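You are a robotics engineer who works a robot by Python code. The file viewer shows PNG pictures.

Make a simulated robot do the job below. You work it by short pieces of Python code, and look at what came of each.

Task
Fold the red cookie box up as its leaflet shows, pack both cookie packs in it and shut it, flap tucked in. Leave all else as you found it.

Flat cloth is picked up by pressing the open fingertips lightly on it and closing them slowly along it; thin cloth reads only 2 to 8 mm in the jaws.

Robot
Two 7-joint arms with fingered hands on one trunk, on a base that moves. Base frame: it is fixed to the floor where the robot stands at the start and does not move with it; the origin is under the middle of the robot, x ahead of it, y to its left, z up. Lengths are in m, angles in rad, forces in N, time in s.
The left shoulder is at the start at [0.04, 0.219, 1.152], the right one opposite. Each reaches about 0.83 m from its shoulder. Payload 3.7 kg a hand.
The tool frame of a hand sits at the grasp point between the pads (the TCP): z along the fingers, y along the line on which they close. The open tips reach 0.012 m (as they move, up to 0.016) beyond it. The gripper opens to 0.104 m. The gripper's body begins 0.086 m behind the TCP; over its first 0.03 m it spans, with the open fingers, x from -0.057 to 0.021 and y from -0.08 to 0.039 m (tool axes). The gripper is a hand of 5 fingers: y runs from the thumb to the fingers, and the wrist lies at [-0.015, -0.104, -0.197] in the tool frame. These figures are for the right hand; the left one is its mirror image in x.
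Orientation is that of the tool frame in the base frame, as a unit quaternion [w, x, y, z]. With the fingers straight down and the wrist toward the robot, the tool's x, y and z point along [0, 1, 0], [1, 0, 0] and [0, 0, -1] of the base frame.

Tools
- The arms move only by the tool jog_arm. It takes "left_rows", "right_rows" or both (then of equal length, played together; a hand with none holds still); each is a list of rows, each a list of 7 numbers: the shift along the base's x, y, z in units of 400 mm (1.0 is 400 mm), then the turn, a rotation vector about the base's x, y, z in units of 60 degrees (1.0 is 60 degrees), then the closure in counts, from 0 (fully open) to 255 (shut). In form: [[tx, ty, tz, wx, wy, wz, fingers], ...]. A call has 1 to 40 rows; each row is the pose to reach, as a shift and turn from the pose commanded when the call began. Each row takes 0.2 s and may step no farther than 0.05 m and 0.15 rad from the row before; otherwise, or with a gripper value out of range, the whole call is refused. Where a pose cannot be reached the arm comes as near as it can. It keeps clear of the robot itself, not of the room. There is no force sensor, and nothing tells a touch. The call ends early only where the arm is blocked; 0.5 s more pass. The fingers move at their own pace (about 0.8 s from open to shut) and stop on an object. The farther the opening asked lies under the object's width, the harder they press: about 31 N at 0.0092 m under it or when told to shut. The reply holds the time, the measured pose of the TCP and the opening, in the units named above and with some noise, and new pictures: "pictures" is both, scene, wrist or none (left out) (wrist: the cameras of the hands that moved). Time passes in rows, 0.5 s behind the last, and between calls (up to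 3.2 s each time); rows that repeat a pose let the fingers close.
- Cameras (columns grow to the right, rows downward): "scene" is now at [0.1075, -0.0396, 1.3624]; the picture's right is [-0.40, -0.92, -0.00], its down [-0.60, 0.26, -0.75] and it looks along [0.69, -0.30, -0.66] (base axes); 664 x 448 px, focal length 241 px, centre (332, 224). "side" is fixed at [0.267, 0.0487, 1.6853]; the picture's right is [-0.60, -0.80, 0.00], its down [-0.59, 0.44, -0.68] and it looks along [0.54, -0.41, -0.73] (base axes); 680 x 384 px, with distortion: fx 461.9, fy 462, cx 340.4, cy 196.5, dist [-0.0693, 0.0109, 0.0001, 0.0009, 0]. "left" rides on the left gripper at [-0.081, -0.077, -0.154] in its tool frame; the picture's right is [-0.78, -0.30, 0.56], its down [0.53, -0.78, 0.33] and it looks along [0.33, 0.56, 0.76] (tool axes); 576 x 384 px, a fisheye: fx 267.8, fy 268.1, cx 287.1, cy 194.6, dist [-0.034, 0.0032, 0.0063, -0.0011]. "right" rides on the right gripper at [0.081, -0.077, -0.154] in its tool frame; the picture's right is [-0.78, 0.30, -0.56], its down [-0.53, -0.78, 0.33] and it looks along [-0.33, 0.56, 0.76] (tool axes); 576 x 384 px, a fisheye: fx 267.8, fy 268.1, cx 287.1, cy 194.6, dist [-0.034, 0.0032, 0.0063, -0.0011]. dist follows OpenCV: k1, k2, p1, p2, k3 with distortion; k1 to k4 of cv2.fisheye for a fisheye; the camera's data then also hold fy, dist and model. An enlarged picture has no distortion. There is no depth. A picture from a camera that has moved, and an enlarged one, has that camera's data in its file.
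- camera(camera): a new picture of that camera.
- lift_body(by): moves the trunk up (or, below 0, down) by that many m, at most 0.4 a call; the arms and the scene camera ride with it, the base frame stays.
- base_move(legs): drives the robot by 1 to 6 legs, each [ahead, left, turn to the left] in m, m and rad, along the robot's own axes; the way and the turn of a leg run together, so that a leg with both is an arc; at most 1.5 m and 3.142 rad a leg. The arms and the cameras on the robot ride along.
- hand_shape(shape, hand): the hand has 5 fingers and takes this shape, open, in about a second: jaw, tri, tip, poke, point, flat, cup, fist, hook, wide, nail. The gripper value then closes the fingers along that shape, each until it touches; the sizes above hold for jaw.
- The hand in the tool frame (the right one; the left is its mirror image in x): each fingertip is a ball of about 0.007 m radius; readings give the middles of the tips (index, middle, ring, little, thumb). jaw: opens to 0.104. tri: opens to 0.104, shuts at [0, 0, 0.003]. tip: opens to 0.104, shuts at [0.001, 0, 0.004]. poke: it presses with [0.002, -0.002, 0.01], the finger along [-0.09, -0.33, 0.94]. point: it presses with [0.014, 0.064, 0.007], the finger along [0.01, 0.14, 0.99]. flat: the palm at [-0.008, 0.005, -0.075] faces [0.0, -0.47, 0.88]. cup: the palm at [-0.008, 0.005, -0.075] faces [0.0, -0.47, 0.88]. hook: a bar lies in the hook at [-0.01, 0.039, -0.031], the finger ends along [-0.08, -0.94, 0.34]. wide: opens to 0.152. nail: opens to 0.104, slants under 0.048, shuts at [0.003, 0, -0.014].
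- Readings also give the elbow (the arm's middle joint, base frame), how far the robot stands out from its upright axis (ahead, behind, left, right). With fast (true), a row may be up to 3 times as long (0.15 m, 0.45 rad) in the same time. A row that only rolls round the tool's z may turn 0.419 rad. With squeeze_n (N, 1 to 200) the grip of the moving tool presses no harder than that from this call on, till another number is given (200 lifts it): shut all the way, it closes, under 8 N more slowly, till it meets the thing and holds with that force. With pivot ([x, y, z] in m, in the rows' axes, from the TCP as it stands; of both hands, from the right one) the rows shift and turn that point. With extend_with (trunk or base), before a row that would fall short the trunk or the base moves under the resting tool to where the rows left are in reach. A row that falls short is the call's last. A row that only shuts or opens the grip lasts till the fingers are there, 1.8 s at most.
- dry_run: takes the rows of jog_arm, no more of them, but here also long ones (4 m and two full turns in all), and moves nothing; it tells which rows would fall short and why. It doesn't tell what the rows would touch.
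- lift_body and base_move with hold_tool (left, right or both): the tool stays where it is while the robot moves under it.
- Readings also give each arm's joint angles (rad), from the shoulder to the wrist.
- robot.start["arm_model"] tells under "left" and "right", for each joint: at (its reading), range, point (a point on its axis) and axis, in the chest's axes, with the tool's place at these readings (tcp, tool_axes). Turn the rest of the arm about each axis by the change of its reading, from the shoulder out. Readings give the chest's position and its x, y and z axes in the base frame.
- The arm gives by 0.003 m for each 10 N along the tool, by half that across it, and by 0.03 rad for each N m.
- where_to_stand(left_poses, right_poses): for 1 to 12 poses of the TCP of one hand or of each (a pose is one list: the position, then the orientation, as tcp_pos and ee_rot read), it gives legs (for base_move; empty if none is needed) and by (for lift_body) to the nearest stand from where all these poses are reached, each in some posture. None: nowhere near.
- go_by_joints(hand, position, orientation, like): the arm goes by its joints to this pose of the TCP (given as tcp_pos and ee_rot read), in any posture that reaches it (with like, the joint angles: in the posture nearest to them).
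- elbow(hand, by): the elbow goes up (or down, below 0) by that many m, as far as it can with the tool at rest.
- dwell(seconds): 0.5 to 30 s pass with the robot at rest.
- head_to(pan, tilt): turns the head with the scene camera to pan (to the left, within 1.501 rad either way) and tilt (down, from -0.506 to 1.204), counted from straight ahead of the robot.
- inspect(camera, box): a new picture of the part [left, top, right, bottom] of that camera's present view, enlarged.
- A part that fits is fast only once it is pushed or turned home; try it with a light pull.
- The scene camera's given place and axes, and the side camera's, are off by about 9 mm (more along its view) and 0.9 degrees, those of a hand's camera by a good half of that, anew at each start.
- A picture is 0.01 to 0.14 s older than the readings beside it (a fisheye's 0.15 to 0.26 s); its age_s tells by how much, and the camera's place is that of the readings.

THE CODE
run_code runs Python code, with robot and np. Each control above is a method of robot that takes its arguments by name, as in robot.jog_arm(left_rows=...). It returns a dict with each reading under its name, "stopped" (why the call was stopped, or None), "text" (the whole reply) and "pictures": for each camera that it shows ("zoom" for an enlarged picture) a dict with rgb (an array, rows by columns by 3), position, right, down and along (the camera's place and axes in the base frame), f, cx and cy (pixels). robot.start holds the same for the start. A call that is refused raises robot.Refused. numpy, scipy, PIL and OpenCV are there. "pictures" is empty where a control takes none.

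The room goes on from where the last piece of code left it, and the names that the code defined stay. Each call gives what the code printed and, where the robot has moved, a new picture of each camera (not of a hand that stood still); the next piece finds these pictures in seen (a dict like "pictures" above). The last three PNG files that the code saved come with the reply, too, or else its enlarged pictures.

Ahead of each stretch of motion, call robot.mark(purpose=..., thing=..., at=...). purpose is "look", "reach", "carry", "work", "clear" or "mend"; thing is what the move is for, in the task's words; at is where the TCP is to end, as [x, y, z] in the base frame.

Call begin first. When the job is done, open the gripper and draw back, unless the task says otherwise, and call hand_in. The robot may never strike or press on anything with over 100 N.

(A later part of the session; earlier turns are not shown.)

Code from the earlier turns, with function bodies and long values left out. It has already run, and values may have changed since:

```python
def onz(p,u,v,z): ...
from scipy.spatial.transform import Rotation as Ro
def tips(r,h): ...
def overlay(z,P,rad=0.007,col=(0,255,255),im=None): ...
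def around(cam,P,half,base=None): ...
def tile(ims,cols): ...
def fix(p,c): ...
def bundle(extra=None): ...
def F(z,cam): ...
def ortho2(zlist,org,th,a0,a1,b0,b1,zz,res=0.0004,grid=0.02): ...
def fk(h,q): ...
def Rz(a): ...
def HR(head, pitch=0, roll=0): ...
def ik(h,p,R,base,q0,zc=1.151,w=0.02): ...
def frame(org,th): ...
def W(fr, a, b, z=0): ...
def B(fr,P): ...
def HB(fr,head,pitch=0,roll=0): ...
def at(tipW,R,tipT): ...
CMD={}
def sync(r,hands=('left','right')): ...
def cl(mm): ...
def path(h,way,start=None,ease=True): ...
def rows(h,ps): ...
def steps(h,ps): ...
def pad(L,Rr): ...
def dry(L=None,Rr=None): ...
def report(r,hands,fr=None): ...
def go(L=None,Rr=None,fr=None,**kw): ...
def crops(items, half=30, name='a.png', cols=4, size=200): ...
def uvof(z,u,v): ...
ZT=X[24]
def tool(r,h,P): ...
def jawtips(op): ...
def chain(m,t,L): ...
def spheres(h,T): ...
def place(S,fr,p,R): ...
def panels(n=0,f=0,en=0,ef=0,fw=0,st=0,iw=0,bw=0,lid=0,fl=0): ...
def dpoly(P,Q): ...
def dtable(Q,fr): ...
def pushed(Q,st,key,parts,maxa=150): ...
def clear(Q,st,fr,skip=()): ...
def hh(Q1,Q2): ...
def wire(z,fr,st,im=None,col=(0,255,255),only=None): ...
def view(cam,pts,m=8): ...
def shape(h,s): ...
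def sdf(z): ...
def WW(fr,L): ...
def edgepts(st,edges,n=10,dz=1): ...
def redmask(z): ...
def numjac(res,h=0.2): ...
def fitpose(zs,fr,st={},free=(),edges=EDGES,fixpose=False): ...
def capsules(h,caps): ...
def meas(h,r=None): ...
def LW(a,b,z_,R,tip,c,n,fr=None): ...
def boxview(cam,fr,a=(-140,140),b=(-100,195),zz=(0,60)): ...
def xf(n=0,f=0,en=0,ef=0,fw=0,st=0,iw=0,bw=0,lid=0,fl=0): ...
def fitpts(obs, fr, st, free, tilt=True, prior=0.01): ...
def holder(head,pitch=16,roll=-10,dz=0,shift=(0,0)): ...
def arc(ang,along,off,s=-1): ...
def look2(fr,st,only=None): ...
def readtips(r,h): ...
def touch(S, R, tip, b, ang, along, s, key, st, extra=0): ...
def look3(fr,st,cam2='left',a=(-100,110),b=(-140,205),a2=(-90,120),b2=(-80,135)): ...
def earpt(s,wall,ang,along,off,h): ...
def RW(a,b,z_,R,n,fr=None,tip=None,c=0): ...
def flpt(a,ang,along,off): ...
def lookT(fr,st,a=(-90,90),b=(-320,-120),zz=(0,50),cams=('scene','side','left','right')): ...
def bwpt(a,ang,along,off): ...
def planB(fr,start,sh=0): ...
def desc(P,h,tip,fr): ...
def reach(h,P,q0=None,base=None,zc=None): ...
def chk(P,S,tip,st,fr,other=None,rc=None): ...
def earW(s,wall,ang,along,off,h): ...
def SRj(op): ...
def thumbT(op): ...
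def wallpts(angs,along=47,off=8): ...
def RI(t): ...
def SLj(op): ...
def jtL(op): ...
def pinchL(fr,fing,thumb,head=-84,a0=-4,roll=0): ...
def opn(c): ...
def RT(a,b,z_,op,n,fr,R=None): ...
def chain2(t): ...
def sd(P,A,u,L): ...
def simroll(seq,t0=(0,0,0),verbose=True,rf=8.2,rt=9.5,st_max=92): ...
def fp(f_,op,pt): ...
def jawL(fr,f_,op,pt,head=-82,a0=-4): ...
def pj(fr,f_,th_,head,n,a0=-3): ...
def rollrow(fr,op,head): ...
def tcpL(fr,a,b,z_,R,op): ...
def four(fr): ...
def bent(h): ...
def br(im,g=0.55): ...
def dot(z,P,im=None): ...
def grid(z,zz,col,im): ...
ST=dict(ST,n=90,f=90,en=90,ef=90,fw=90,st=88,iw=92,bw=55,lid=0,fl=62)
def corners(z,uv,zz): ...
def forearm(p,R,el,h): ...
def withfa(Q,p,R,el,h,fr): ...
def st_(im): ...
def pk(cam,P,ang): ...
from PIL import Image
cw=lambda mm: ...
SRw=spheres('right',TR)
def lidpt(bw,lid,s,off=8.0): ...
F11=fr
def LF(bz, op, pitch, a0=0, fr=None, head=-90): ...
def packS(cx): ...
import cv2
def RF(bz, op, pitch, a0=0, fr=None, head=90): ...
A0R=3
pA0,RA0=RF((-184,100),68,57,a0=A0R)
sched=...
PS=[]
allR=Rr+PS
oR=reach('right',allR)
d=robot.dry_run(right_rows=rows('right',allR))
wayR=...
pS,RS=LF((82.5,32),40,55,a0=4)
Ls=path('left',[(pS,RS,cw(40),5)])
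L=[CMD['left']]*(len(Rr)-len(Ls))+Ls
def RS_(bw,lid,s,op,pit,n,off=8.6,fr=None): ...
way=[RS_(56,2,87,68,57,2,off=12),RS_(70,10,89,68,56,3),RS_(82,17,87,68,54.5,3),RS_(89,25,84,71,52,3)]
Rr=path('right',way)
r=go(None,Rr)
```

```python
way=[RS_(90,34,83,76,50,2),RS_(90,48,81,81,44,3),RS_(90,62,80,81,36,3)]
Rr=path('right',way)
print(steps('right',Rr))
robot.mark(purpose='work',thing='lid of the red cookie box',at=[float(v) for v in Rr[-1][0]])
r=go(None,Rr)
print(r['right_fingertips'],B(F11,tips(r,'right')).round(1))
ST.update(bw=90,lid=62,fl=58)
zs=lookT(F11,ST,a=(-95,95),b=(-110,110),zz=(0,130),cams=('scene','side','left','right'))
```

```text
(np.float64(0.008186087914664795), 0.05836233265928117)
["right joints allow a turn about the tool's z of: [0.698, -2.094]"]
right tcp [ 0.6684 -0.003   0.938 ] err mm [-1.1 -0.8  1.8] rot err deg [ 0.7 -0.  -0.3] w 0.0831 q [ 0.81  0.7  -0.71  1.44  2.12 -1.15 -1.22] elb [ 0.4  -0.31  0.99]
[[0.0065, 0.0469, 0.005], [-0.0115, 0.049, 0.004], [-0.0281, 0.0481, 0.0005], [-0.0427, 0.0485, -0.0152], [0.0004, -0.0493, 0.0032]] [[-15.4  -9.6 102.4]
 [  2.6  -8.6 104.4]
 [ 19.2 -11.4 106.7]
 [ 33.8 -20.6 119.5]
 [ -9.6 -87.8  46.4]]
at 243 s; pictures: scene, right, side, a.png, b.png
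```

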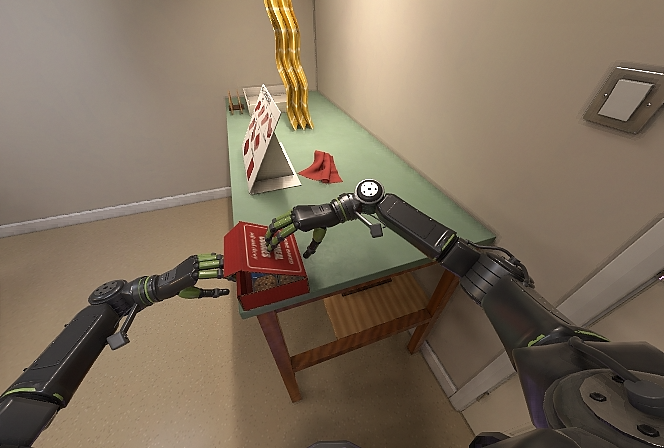

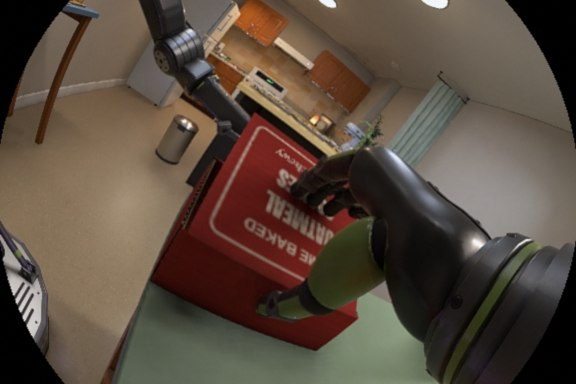

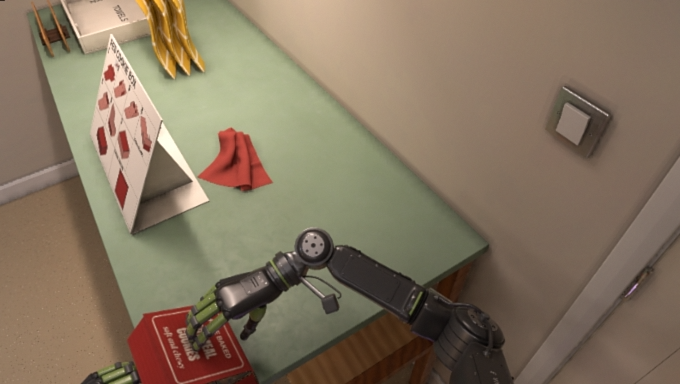

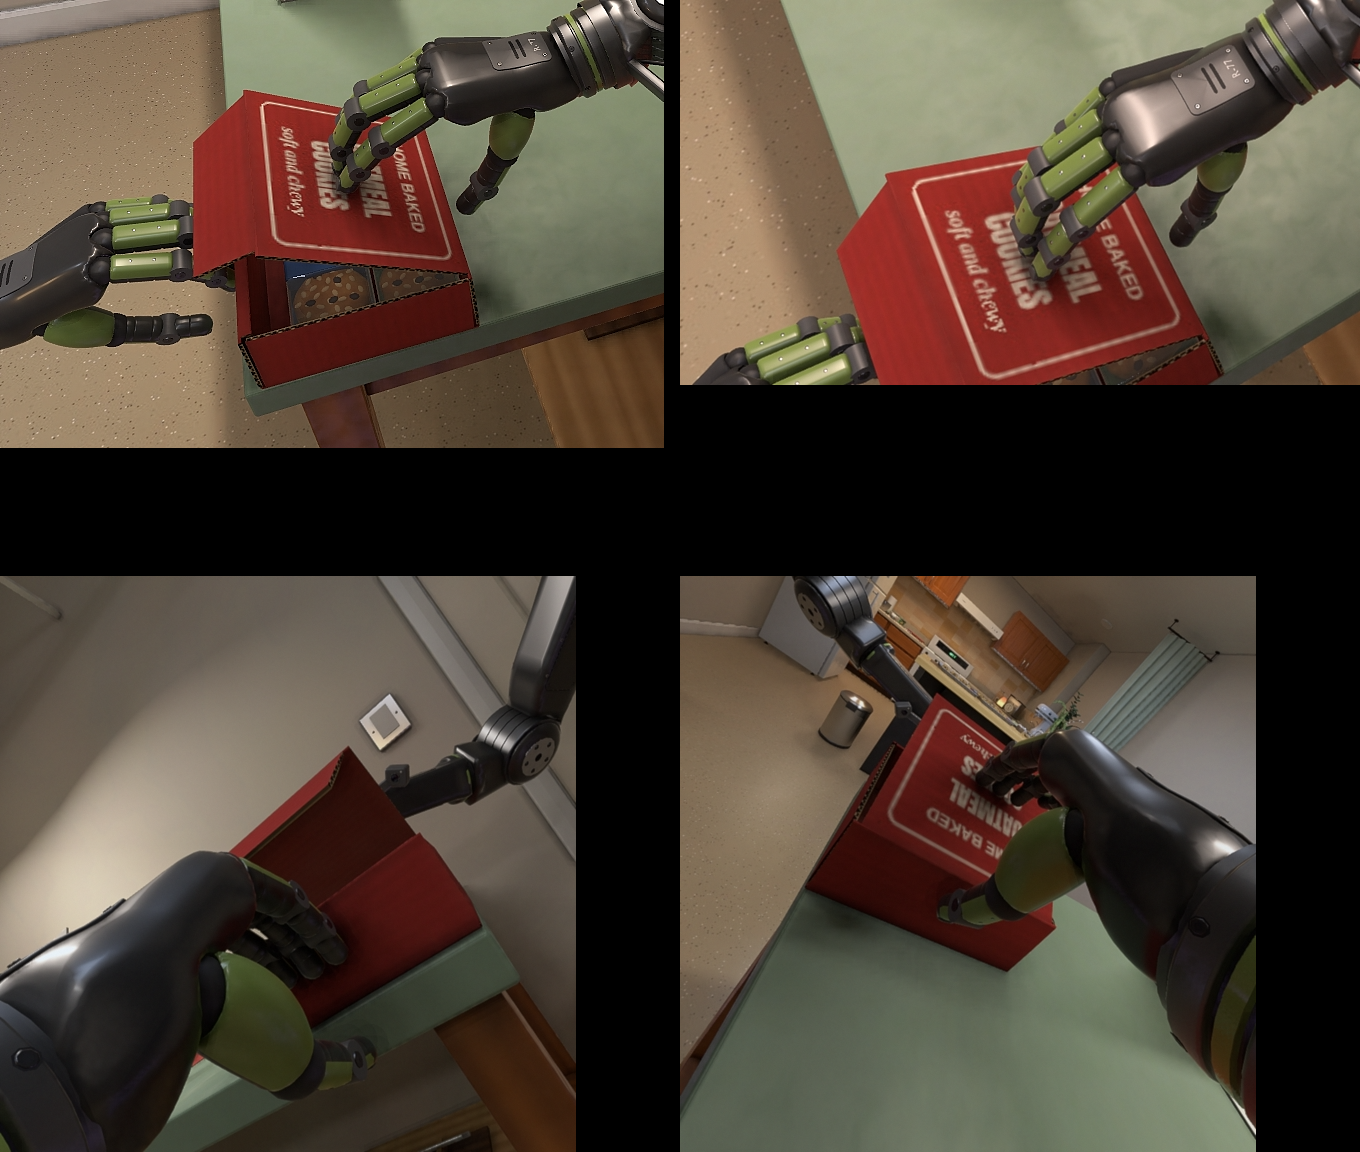

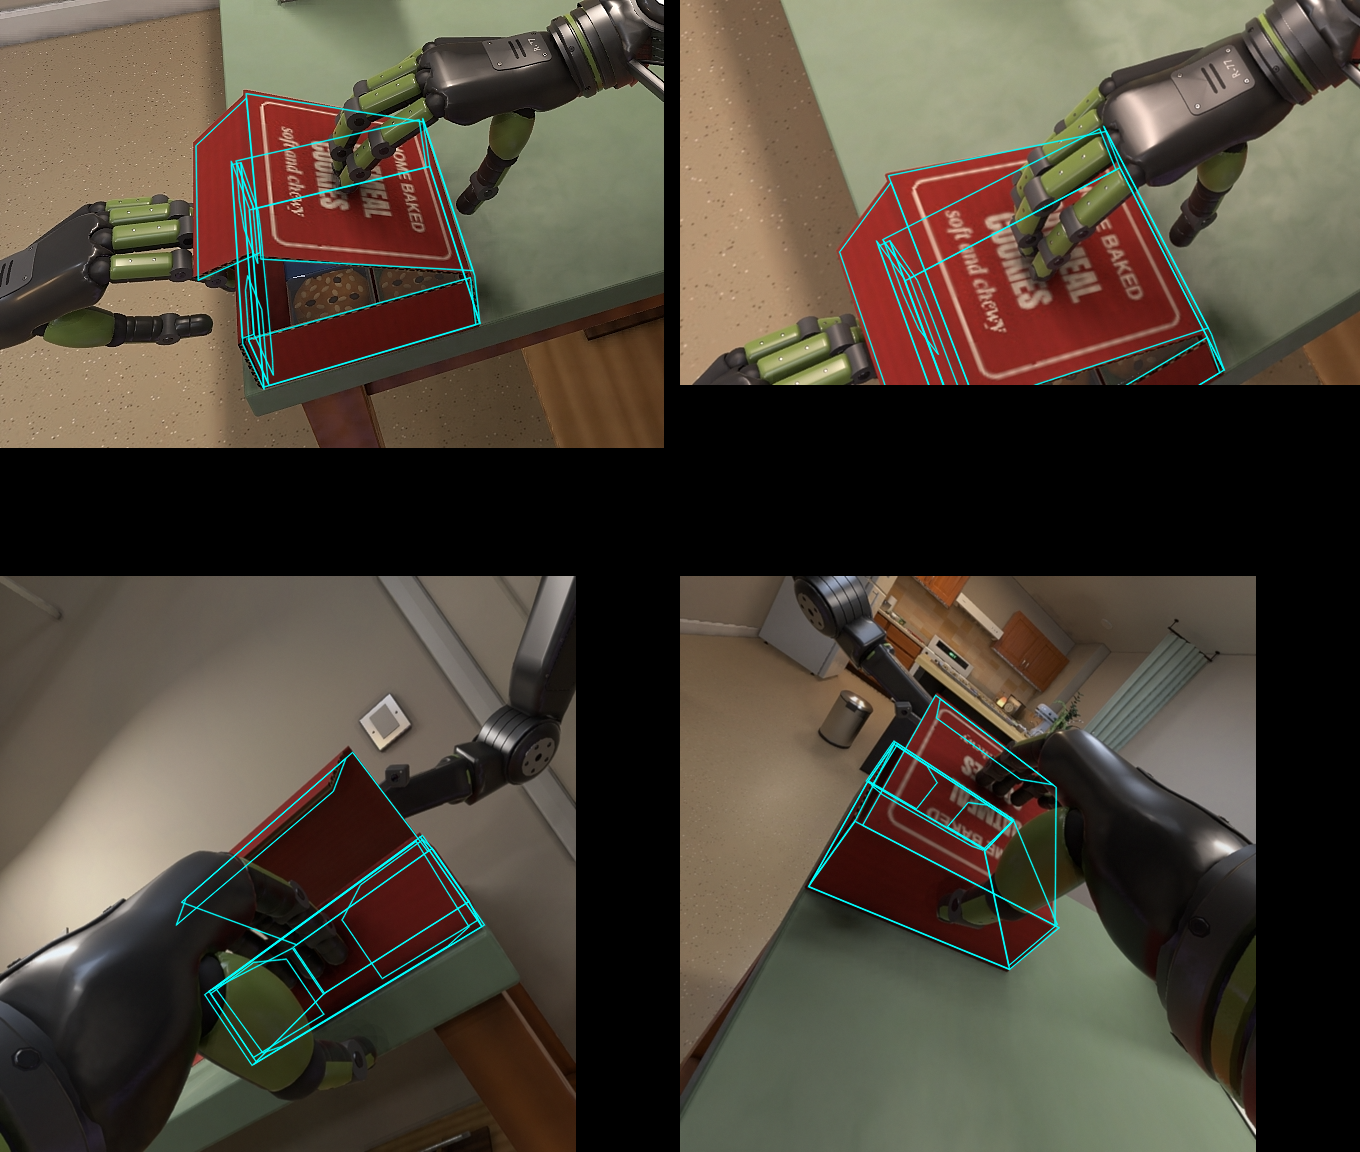

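```python
P0=panels(); print(np.round(P0['fl'],1), np.round(P0['lid'],1))
zl,zsd,zsc,zr=zs['left'],zs['side'],zs['scene'],zs['right']
fa=float(np.abs(P0['fl'][:,0]).min())
obs=[(zsc,(258,254),'lid',(-77,-269)),(zsc,(244,91),'lid',(77,-269)),(zsc,(192,277),'fl',(-fa,-316)),(zsc,(193,144),'fl',(fa,-316)),(zsc,(471,272),'bw',(-81.5,-131)),(zsc,(477,326),'bw',(-81.5,-75)),(zsc,(246,343),'n',(-137,70)),
(zsd,(887-680,174),'lid',(77,-269)),(zsd,(838-680,248),'fl',(fa,-316)),(zsd,(1207-680,333),'bw',(-81.5,-131)),
(zl,(348,747-576),'lid',(-77,-269)),(zl,(330,789-576),'fl',(-fa,-316)),(zl,(419,833-576),'fw',(-83,128.5)),(zl,(479,925-576),'fw',(-83,73.5)),
(zr,(940-680,694-576),'lid',(-77,-269)),(zr,(807-680,888-576),'bw',(-81.5,-75)),(zr,(1008-680,970-576),'bw',(81.5,-75)),(zr,(1054-680,927-576),'bw',(81.5,-131))]
try:
    fr,st=fitpts(obs[:-1],F11,ST,['bw','lid','fl'],tilt=False)
    Pn=panels(**st); print(np.round(Pn['fl'],1))
except Exception as e: print(e)
```

```text
[[ -72.  -269.     1. ]
 [  72.  -269.     1. ]
 [  60.5 -316.     1. ]
 [ -60.5 -316.     1. ]] [[ -77. -131.    1.]
 [  77. -131.    1.]
 [  77. -269.    1.]
 [ -77. -269.    1.]]
shift [0.5 0.8 0. ] rot [ 0.   0.  -0.2] yaw -4.8 table frame [ 83.6 -84.9] {'bw': 91.1, 'lid': 59.8, 'fl': 59.2} res [0.9 0.5 1.8 1.3 2.6 2.  2.7 1.  0.8 1.4 1.2 0.8 1.5 1.8 2.5 1.9 1.4]
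[[-72.   46.7 124. ]
 [ 72.   46.7 124. ]
 [ 60.5  87.4 100.4]
 [-60.5  87.4 100.4]]
at 243 s; pictures: none, as the robot has not moved
```

```python
F12=fr; ST.update(bw=91.1,lid=59.8,fl=59.2)
def flp(psi,phi,d,off=8.3,bw=91):
    H=lidpt(bw,180-bw-psi,138,0)+[0,1.0]
    u=np.array([np.cos(np.radians(phi)),np.sin(np.radians(phi))]); n=np.array([-u[1],u[0]])
    return H+d*u+off*n
def LS_(bz,n,op=42,pit=57,a0=4):
    p,R=LF(bz,op,pit,a0=a0,fr=F12); return (p,R,cw(op),n)
print(flp(29.1,-30,0,0))
arcs=[(29,-31,37),(27,-50,34.5),(25,-68,32),(23,-86,30)]
wayL=[LS_((104,56),2,40,56),LS_((107,104),3,40),LS_((92,122),2,40)]+[LS_(flp(*a),n,40) for a,n in zip(arcs,(2,2,2,3))]
L=path('left',wayL)
Rw_=path('right',[RS_(90,68,80,81,36,9)])
Rr=[CMD['right']]*(len(L)-len(Rw_))+Rw_
print(len(L),steps('left',L),[flp(*a).round(1) for a in arcs])
for i,(p,R,c) in enumerate(L):
    Q=place(SLj(40),F12,p,R)
    print(i,B(F12,p+R@(np.array(jawtips(40)[1])*[-1,1,1]/1000)).round(1),clear(Q,ST,F12) if i<9 else '')
for a in arcs:
    p,R,c,n=LS_(flp(*a),1,40); st=dict(ST,bw=91,lid=89-a[0],fl=a[0]-a[1])
    print(a,clear(place(SLj(40),F12,p,R),st,F12))
p,R,c=Rr[-1]; print(B(F12,p+(R@np.array(r['right_fingertips']).T).T).round(1))
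d=robot.dry_run(left_rows=rows('left',L),right_rows=rows('right',Rr)); print(d['text'][:200])
```

```text
[ 46.5579 124.1058]
16 (np.float64(0.019000827693410122), 0.010656768921278153) [array([ 82.7, 112. ]), array([77.5, 98.5]), array([70.7, 88.8]), array([63.4, 81.6])]
0 [ 3.6 92.4 40.6] {'fw': (11, 1), 'st': (11, 1)}
1 [  4. 104.  56.] {}
2 [  4.  105.6  72. ] {'fl': (13, 1)}
3 [  4.  106.6  89.6] {'fl': (12, 1)}
4 [  4. 107. 104.] {'fl': (12, 1)}
5 [  4.  100.9 115.8] {'fl': (12, 1)}
6 [  4.  92. 122.] {'fl': (13, 1)}
7 [  4.   86.7 118.4] {'fl': (7, 1)}
8 [  4.   82.7 112. ] {'fl': (0, 1)}
9 [  4.   80.  105.2] 
10 [ 4.  77.5 98.5] 
11 [ 4.  74.1 93.1] 
12 [ 4.  70.7 88.8] 
13 [ 4.  67.6 85.4] 
14 [ 4.  64.6 82.7] 
15 [ 4.  63.4 81.6] 
(29, -31, 37) {'fl': (0, 1)}
(27, -50, 34.5) {'fl': (0, 1)}
(25, -68, 32) {'lid': (14, 1), 'fl': (0, 1)}
(23, -86, 30) {'fw': (12, 4), 'lid': (7, 1), 'fl': (0, 1)}
[[-15.   -4.9  92.9]
 [  3.   -3.7  95. ]
 [ 19.6  -6.4  97.3]
 [ 34.3 -15.3 110.2]
 [ -8.6 -83.7  37.9]]
every row is in reach
left fingertips at the last pose, as now bent (base frame): [[0.675, 0.112, 0.94], [0.692, 0.11, 0.941], [0.708, 0.112, 0.943], [0.725, 0.12, 0.952], [0.684, 0.143, 0.894]]
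right
at 243 s; pictures: scene, side
```

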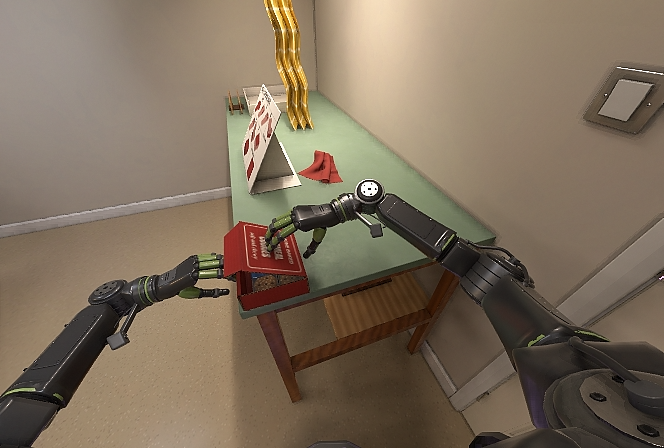

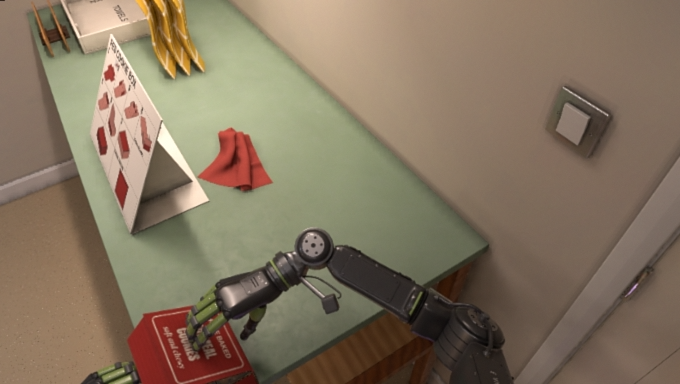

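```python
robot.mark(purpose='work',thing='flap of the red cookie box',at=[float(v) for v in L[-1][0]])
r=go(L,Rr)
print(B(F12,tips(r,'right')).round(1)); print(B(F12,tips(r,'left')).round(1))
ST.update(bw=91,lid=66,fl=109)
zs=lookT(F12,ST,a=(-95,95),b=(-100,100),zz=(0,115),cams=('scene','side','left','right'))
```

```text
["left joints allow a turn about the tool's z of: [0.873, -1.222]", "right joints allow a turn about the tool's z of: [0.698, -2.094]"]
left tcp [0.6805 0.13   0.9216] err mm [-1.3  1.1  0.8] rot err deg [ 0.2  0.1 -0.1] w 0.0404 q [ 0.84  0.4  -0.75  1.    2.42 -1.33 -1.62] elb [0.43 0.43 0.97]
right tcp [0.6688 0.0011 0.9297] err mm [-1.1 -1.1  0.7] rot err deg [ 0.3  0.2 -0.2] w 0.0817 q [ 0.8   0.69 -0.72  1.43  2.11 -1.14 -1.23] elb [ 0.4  -0.31  0.99]
[[-15.7  -6.1  93.8]
 [  1.2  -5.2  96. ]
 [ 18.9  -7.8  98. ]
 [ 33.5 -16.7 110.9]
 [ -8.8 -85.4  37.9]]
[[-14.6  64.4  82.7]
 [  2.4  63.6  81.4]
 [ 18.9  67.5  85.9]
 [ 35.5  75.8  94.1]
 [ -8.4  95.3  35.6]]
at 247 s; pictures: scene, right, left, side, a.png, b.png
```

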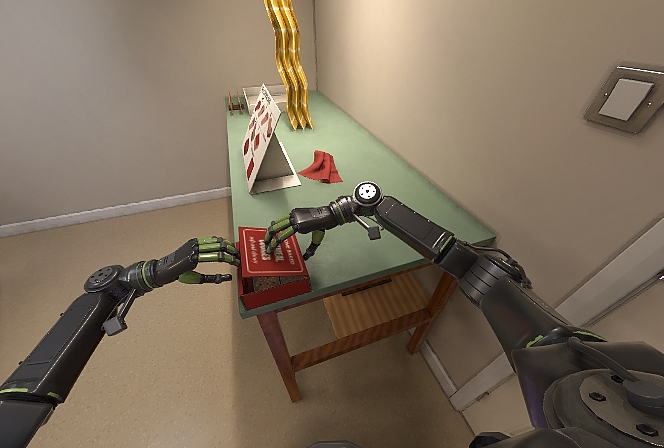

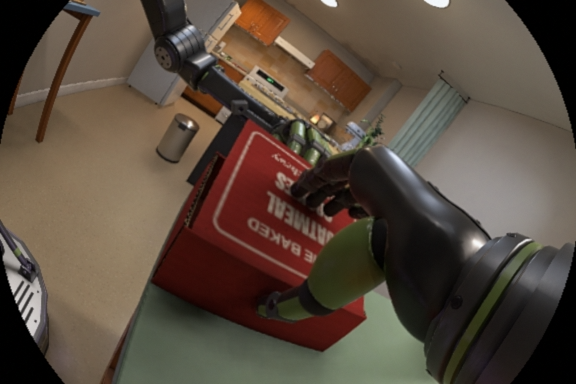

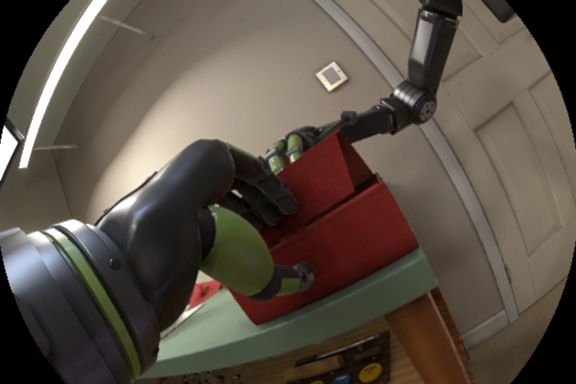

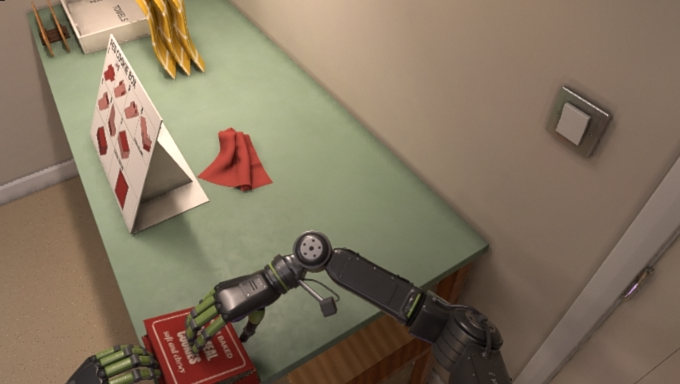

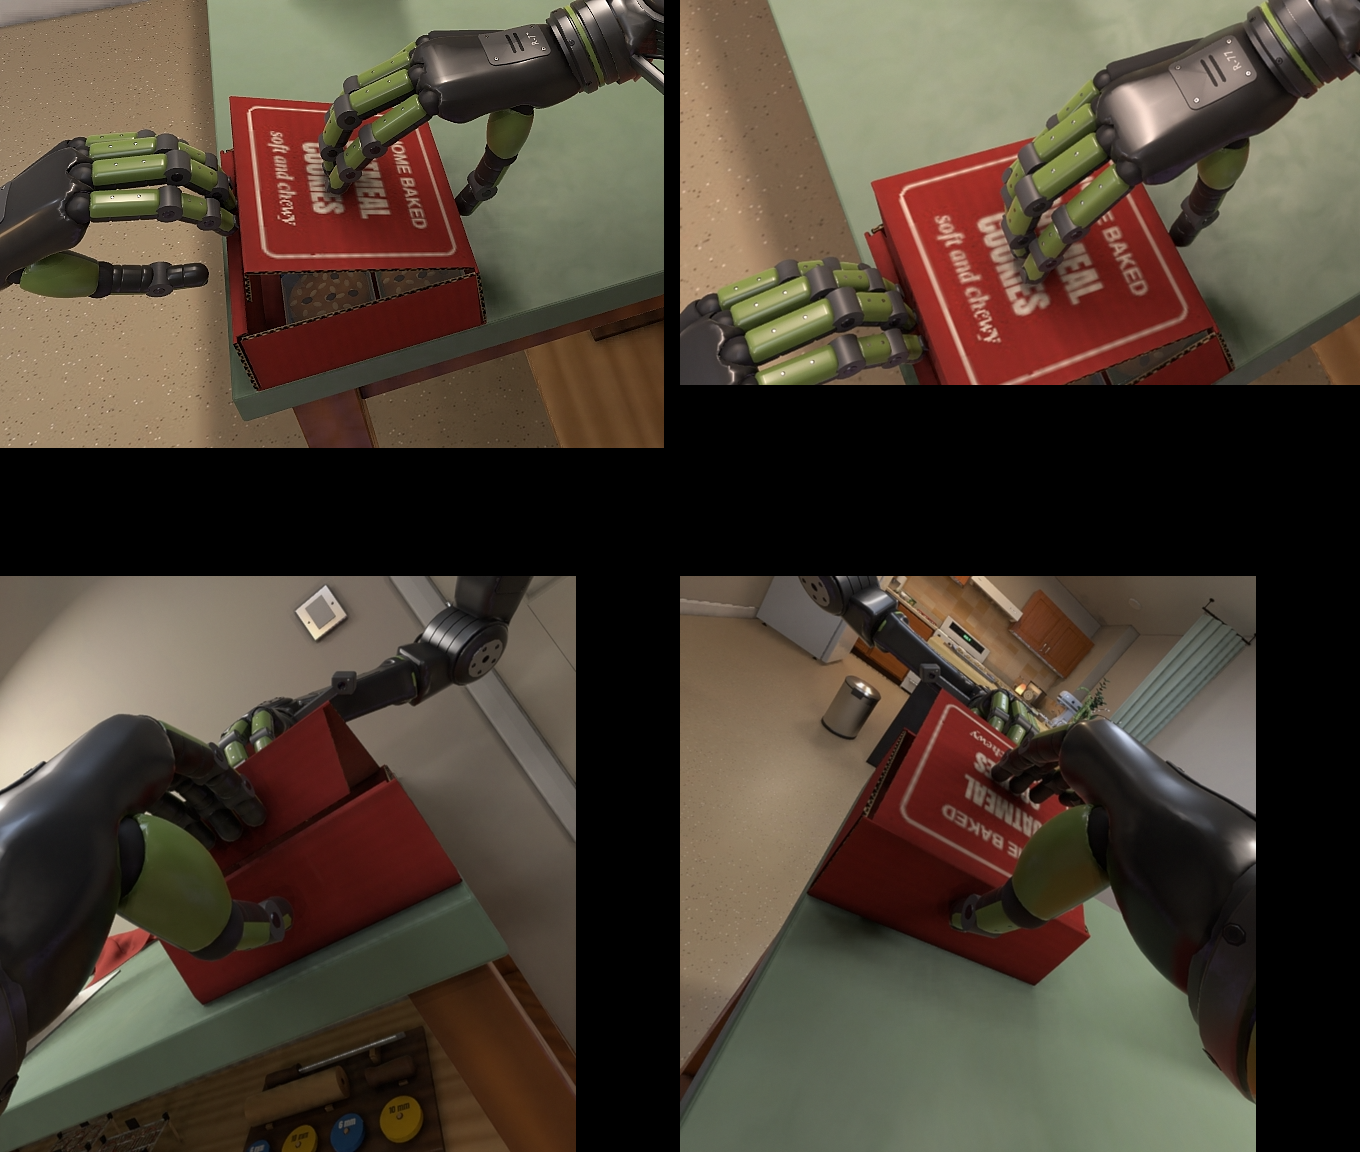

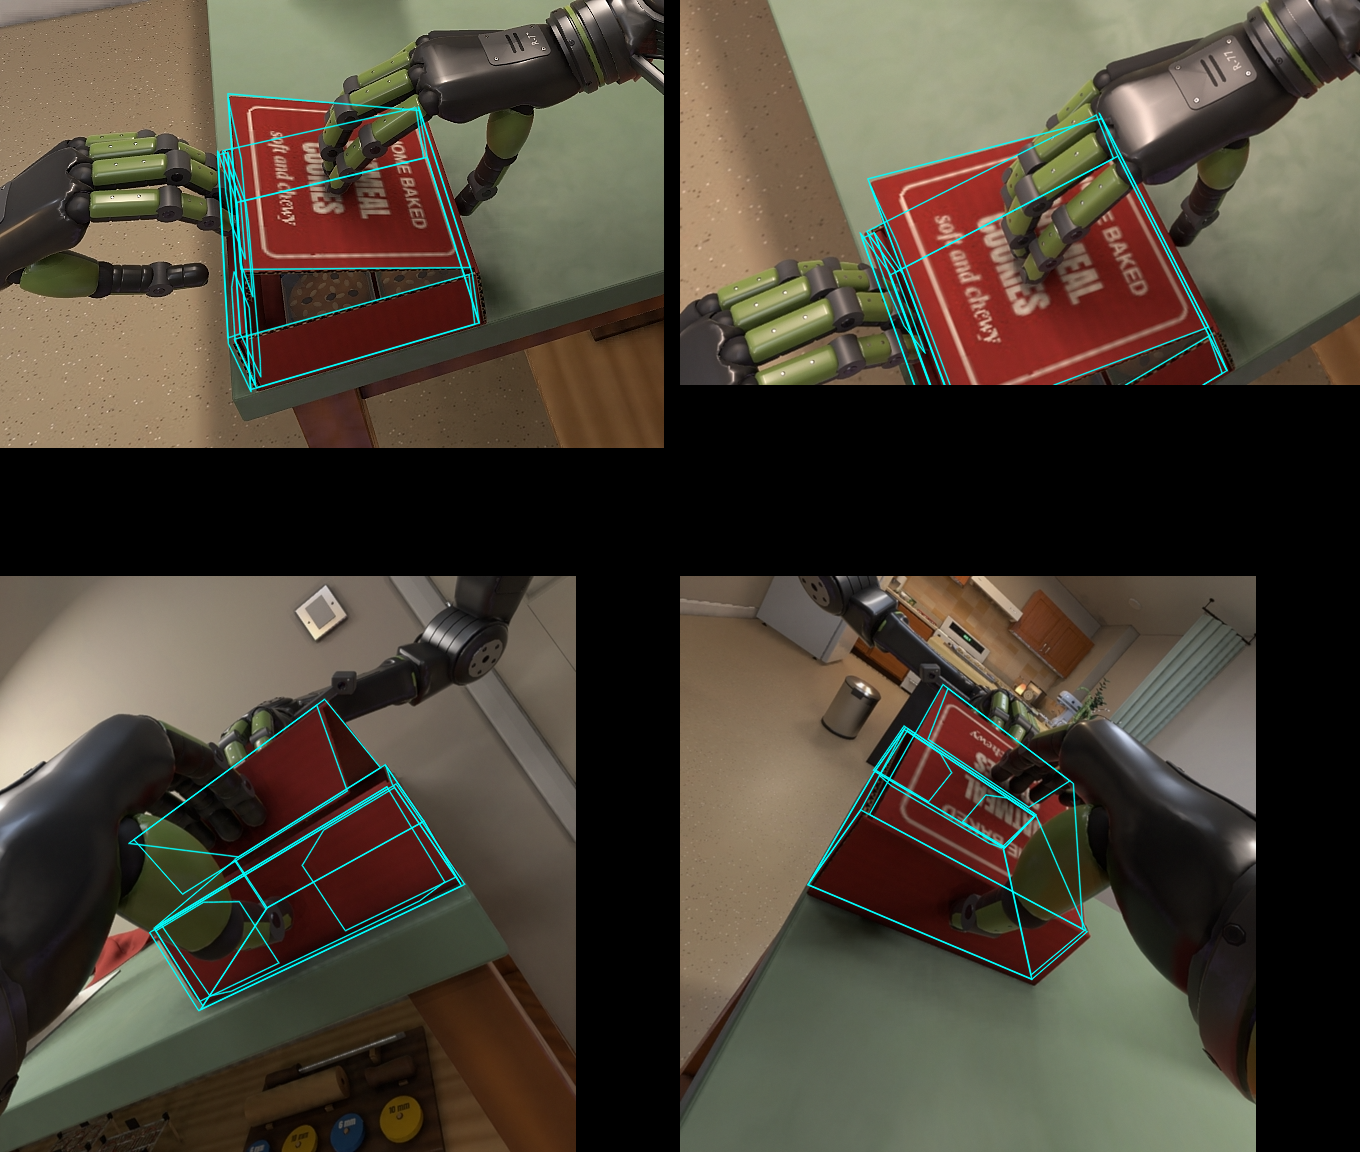

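```python
zl,zsd,zsc,zr=zs['left'],zs['side'],zs['scene'],zs['right']
obs=[(zsc,(244,274),'lid',(-77,-269)),(zsc,(230,97),'lid',(77,-269)),(zsc,(479,273),'bw',(-81.5,-131)),(zsc,(485,323),'bw',(-81.5,-75)),(zsc,(242,338),'n',(-137,70)),(zsc,(221,151),'fw',(83,128.5)),
(zsd,(872-680,182),'lid',(77,-269)),(zsd,(1217-680,330),'bw',(-81.5,-131)),(zsd,(865-680,231),'fw',(83,128.5)),
(zl,(328,702-576),'lid',(-77,-269)),(zl,(350,794-576),'fl',(-fa,-316)),(zl,(396,779-576),'fw',(-83,128.5)),(zl,(461,881-576),'fw',(-83,73.5)),(zl,(202,1003-576),'fw',(83,73.5)),
(zr,(943-680,690-576),'lid',(-77,-269)),(zr,(811-680,894-576),'bw',(-81.5,-75)),(zr,(1034-680,985-576),'bw',(81.5,-75))]
fr,st=fitpts(obs,F12,ST,['bw','lid','fl'],tilt=False)
Pn=panels(**st); print(np.round(Pn['fl'],1)); print(np.round(Pn['iw'],1)); print(np.round(Pn['st'],1))
ims=[]
for cam,pts in (('scene',[W(fr,a,b,z) for a in (-85,-40) for b in (40,85) for z in (50,115)]),('side',[W(fr,a,b,z) for a in (30,85) for b in (40,85) for z in (50,115)])):
    z=view(cam,np.array(pts),m=4); ims.append(br(z['rgb'],1.5) if False else z['rgb'])
Image.fromarray(np.hstack([cv2.copyMakeBorder(i,0,448-i.shape[0],0,0,0) for i in ims])).save('a.png')
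```

```text
shift [-0.2 -4.   0. ] rot [ 0.  -0.   0.4] yaw -4.3 table frame [ 83.4 -88.9] {'bw': 92.1, 'lid': 66.3, 'fl': 99.4} res [1.3 0.1 1.9 1.8 0.2 0.8 0.6 0.2 0.5 0.9 0.3 1.2 1.4 1.6 3.6 3.6 1.1]
[[-72.   55.4 107.7]
 [ 72.   55.4 107.7]
 [ 60.5  65.4  61.8]
 [-60.5  65.4  61.8]]
[[-78.6  66.5  56.2]
 [ 78.6  66.5  56.2]
 [ 76.   66.5   3.2]
 [ 61.   66.5   0.2]
 [-61.   66.5   0.2]
 [-76.   66.5   3.2]]
[[-79.   73.5  56. ]
 [ 79.   73.5  56. ]
 [ 78.6  66.5  56.2]
 [-78.6  66.5  56.2]]
at 247 s; pictures: a.png
```

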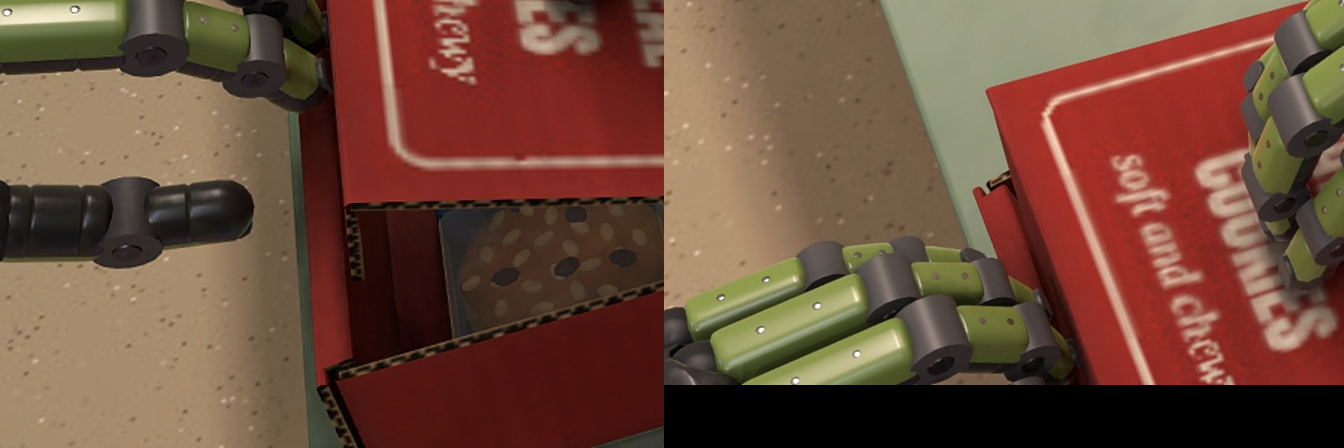

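```python
z5=view('scene',np.array([W(fr,a,b,z) for a in (-85,-40) for b in (40,85) for z in (50,115)]),m=4)
obs2=obs+[(z5,(357,277),'fl',(-fa,-316))]*2+[(z5,(346,207),'lid',(-77,-269))]
F13,st=fitpts(obs2,fr,st,['bw','lid','fl'],tilt=False)
Pn=panels(**st); print(np.round(Pn['fl'],1))
for uv in [(345,277),(310,277),(352,360)]: print(B(F13,onz(z5,uv[0],uv[1],ZT+0.0573)).round(1))
print(B(F13,onz(z5,357,277,ZT+0.062)).round(1))
print(B(F13,tips(r,'right')).round(1)); print(B(F13,tips(r,'left')).round(1))
```

```text
shift [-0. -0.  0.] rot [ 0. -0. -0.] yaw -4.4 table frame [ 83.4 -88.9] {'bw': 92.3, 'lid': 66.2, 'fl': 102.0} res [1.2 0.1 1.9 1.8 0.2 0.9 0.6 0.2 0.5 0.9 0.4 1.2 1.4 1.6 3.6 3.7 1.1 0.1 0.1 0.7]
[[-72.   55.5 107.7]
 [ 72.   55.5 107.7]
 [ 60.5  63.3  61.4]
 [-60.5  63.3  61.4]]
[-56.2  66.7  57.3]
[-53.4  74.6  57.3]
[-80.   66.7  57.3]
[-60.8  63.2  62. ]
[[-15.5  -2.   93.8]
 [  1.4  -1.3  96. ]
 [ 19.1  -3.9  98. ]
 [ 33.7 -13.  110.9]
 [ -9.2 -81.4  37.9]]
[[-13.8  68.4  82.7]
 [  3.2  67.6  81.4]
 [ 19.7  71.3  85.9]
 [ 36.3  79.5  94.1]
 [ -7.4  99.3  35.6]]
at 247 s; pictures: 928_zoom.png
```

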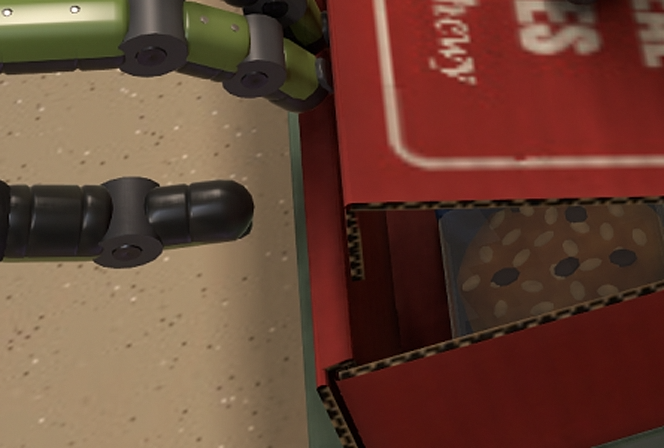

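```python
ST.update(bw=st['bw'],lid=st['lid'],fl=st['fl'])
TRj=np.array(r['right_fingertips']); fT=(TRj[0]+TRj[1])/2; tT=TRj[4]
p0,R0c,cR=CMD['right']; 
f0=B(F13,p0+R0c@fT); t0=B(F13,p0+R0c@tT)
Hh=np.array([-72.8,57.0])
def Rlid(dpsi,dth=0.0,ds=0.0):
    # right pose with the fingers carried dpsi deg down about the lid crease, the thumb keeping its b (+dth)
    a=np.radians(-dpsi); v=f0[1:]-Hh; v=v*(1+ds/np.linalg.norm(v))
    f=Hh+np.array([[np.cos(a),-np.sin(a)],[np.sin(a),np.cos(a)]])@v
    w=f0[1:]-t0[1:]; Lw=np.linalg.norm(w); an0=np.arctan2(w[1],w[0])
    an=np.arccos((f[0]-(t0[1]+dth))/Lw)
    ax=W(F13,1000,0,0)-W(F13,0,0,0)
    R=Ro.from_rotvec(ax*(an-an0)).as_matrix()@R0c
    return W(F13,f0[0],f[0],f[1])-R@fT,R,cR
for dp in (0,2,5.5,21.5):
    p,R,c=Rlid(dp); print(dp,B(F13,p+R@fT).round(1),B(F13,p+R@tT).round(1))
pl,Rl,cLc=CMD['left']
def Ld(db,dz): return (pl+W(F13,0,db,dz)-W(F13,0,0,0),Rl,cLc)
L=[Ld(-2.0,-0.5),Ld(-3.0,-2.0),Ld(-2.6,-4.5),Ld(-1.6,-7.5),Ld(-0.4,-10.3),Ld(0.3,-11.8)]
Rr=[Rlid(x) for x in (0.1,0.7,1.9,3.4,4.8,5.5)]
robot.mark(purpose='work',thing='flap of the red cookie box',at=[float(v) for v in L[-1][0]])
r=go(L,Rr)
print(B(F13,tips(r,'right')).round(1)); print(B(F13,tips(r,'left')).round(1))
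ST.update(lid=71.5,fl=103)
zs=lookT(F13,ST,a=(-95,95),b=(-100,100),zz=(0,115),cams=('scene','side','left','right'))
z5=view('scene',np.array([W(F13,a,b,z) for a in (-85,-40) for b in (40,85) for z in (50,115)]),m=4); Image.fromarray(z5['rgb']).save('c.png')
```

```text
0 [-6.3 -0.4 94.1] [ -7.9 -80.4  37.5]
2 [-6.3  0.9 91.5] [ -7.9 -80.4  36.7]
5.5 [-6.3  2.8 86.9] [ -7.9 -80.4  35.2]
21.5 [-6.3  8.2 64.9] [ -7.9 -80.4  23. ]
["left joints allow a turn about the tool's z of: [0.698, -1.222]", "right joints allow a turn about the tool's z of: [0.698, -2.094]"]
left tcp [0.6822 0.1305 0.9075] err mm [ 0.4  1.3 -1.5] rot err deg [ 0.2  0.1 -0.1] w 0.0407 q [ 0.83  0.38 -0.75  0.96  2.41 -1.35 -1.65] elb [0.43 0.43 0.96]
right tcp [0.6688 0.0015 0.9263] err mm [-1.2 -2.5  1.9] rot err deg [ 0.4 -0.   0.1] w 0.0795 q [ 0.84  0.69 -0.75  1.44  2.06 -1.14 -1.18] elb [ 0.4  -0.31  0.99]
[[-15.4  -1.5  89.4]
 [  2.   -1.5  88.7]
 [ 18.6  -6.9  90.3]
 [ 34.2 -12.7 101.2]
 [ -8.6 -80.3  38.9]]
[[-12.2  69.1  68.6]
 [  4.8  68.2  67.3]
 [ 21.4  72.   71.8]
 [ 38.   80.1  80. ]
 [ -5.8  99.9  21.5]]
at 249 s; pictures: scene, right, left, side, a.png, b.png, c.png
```

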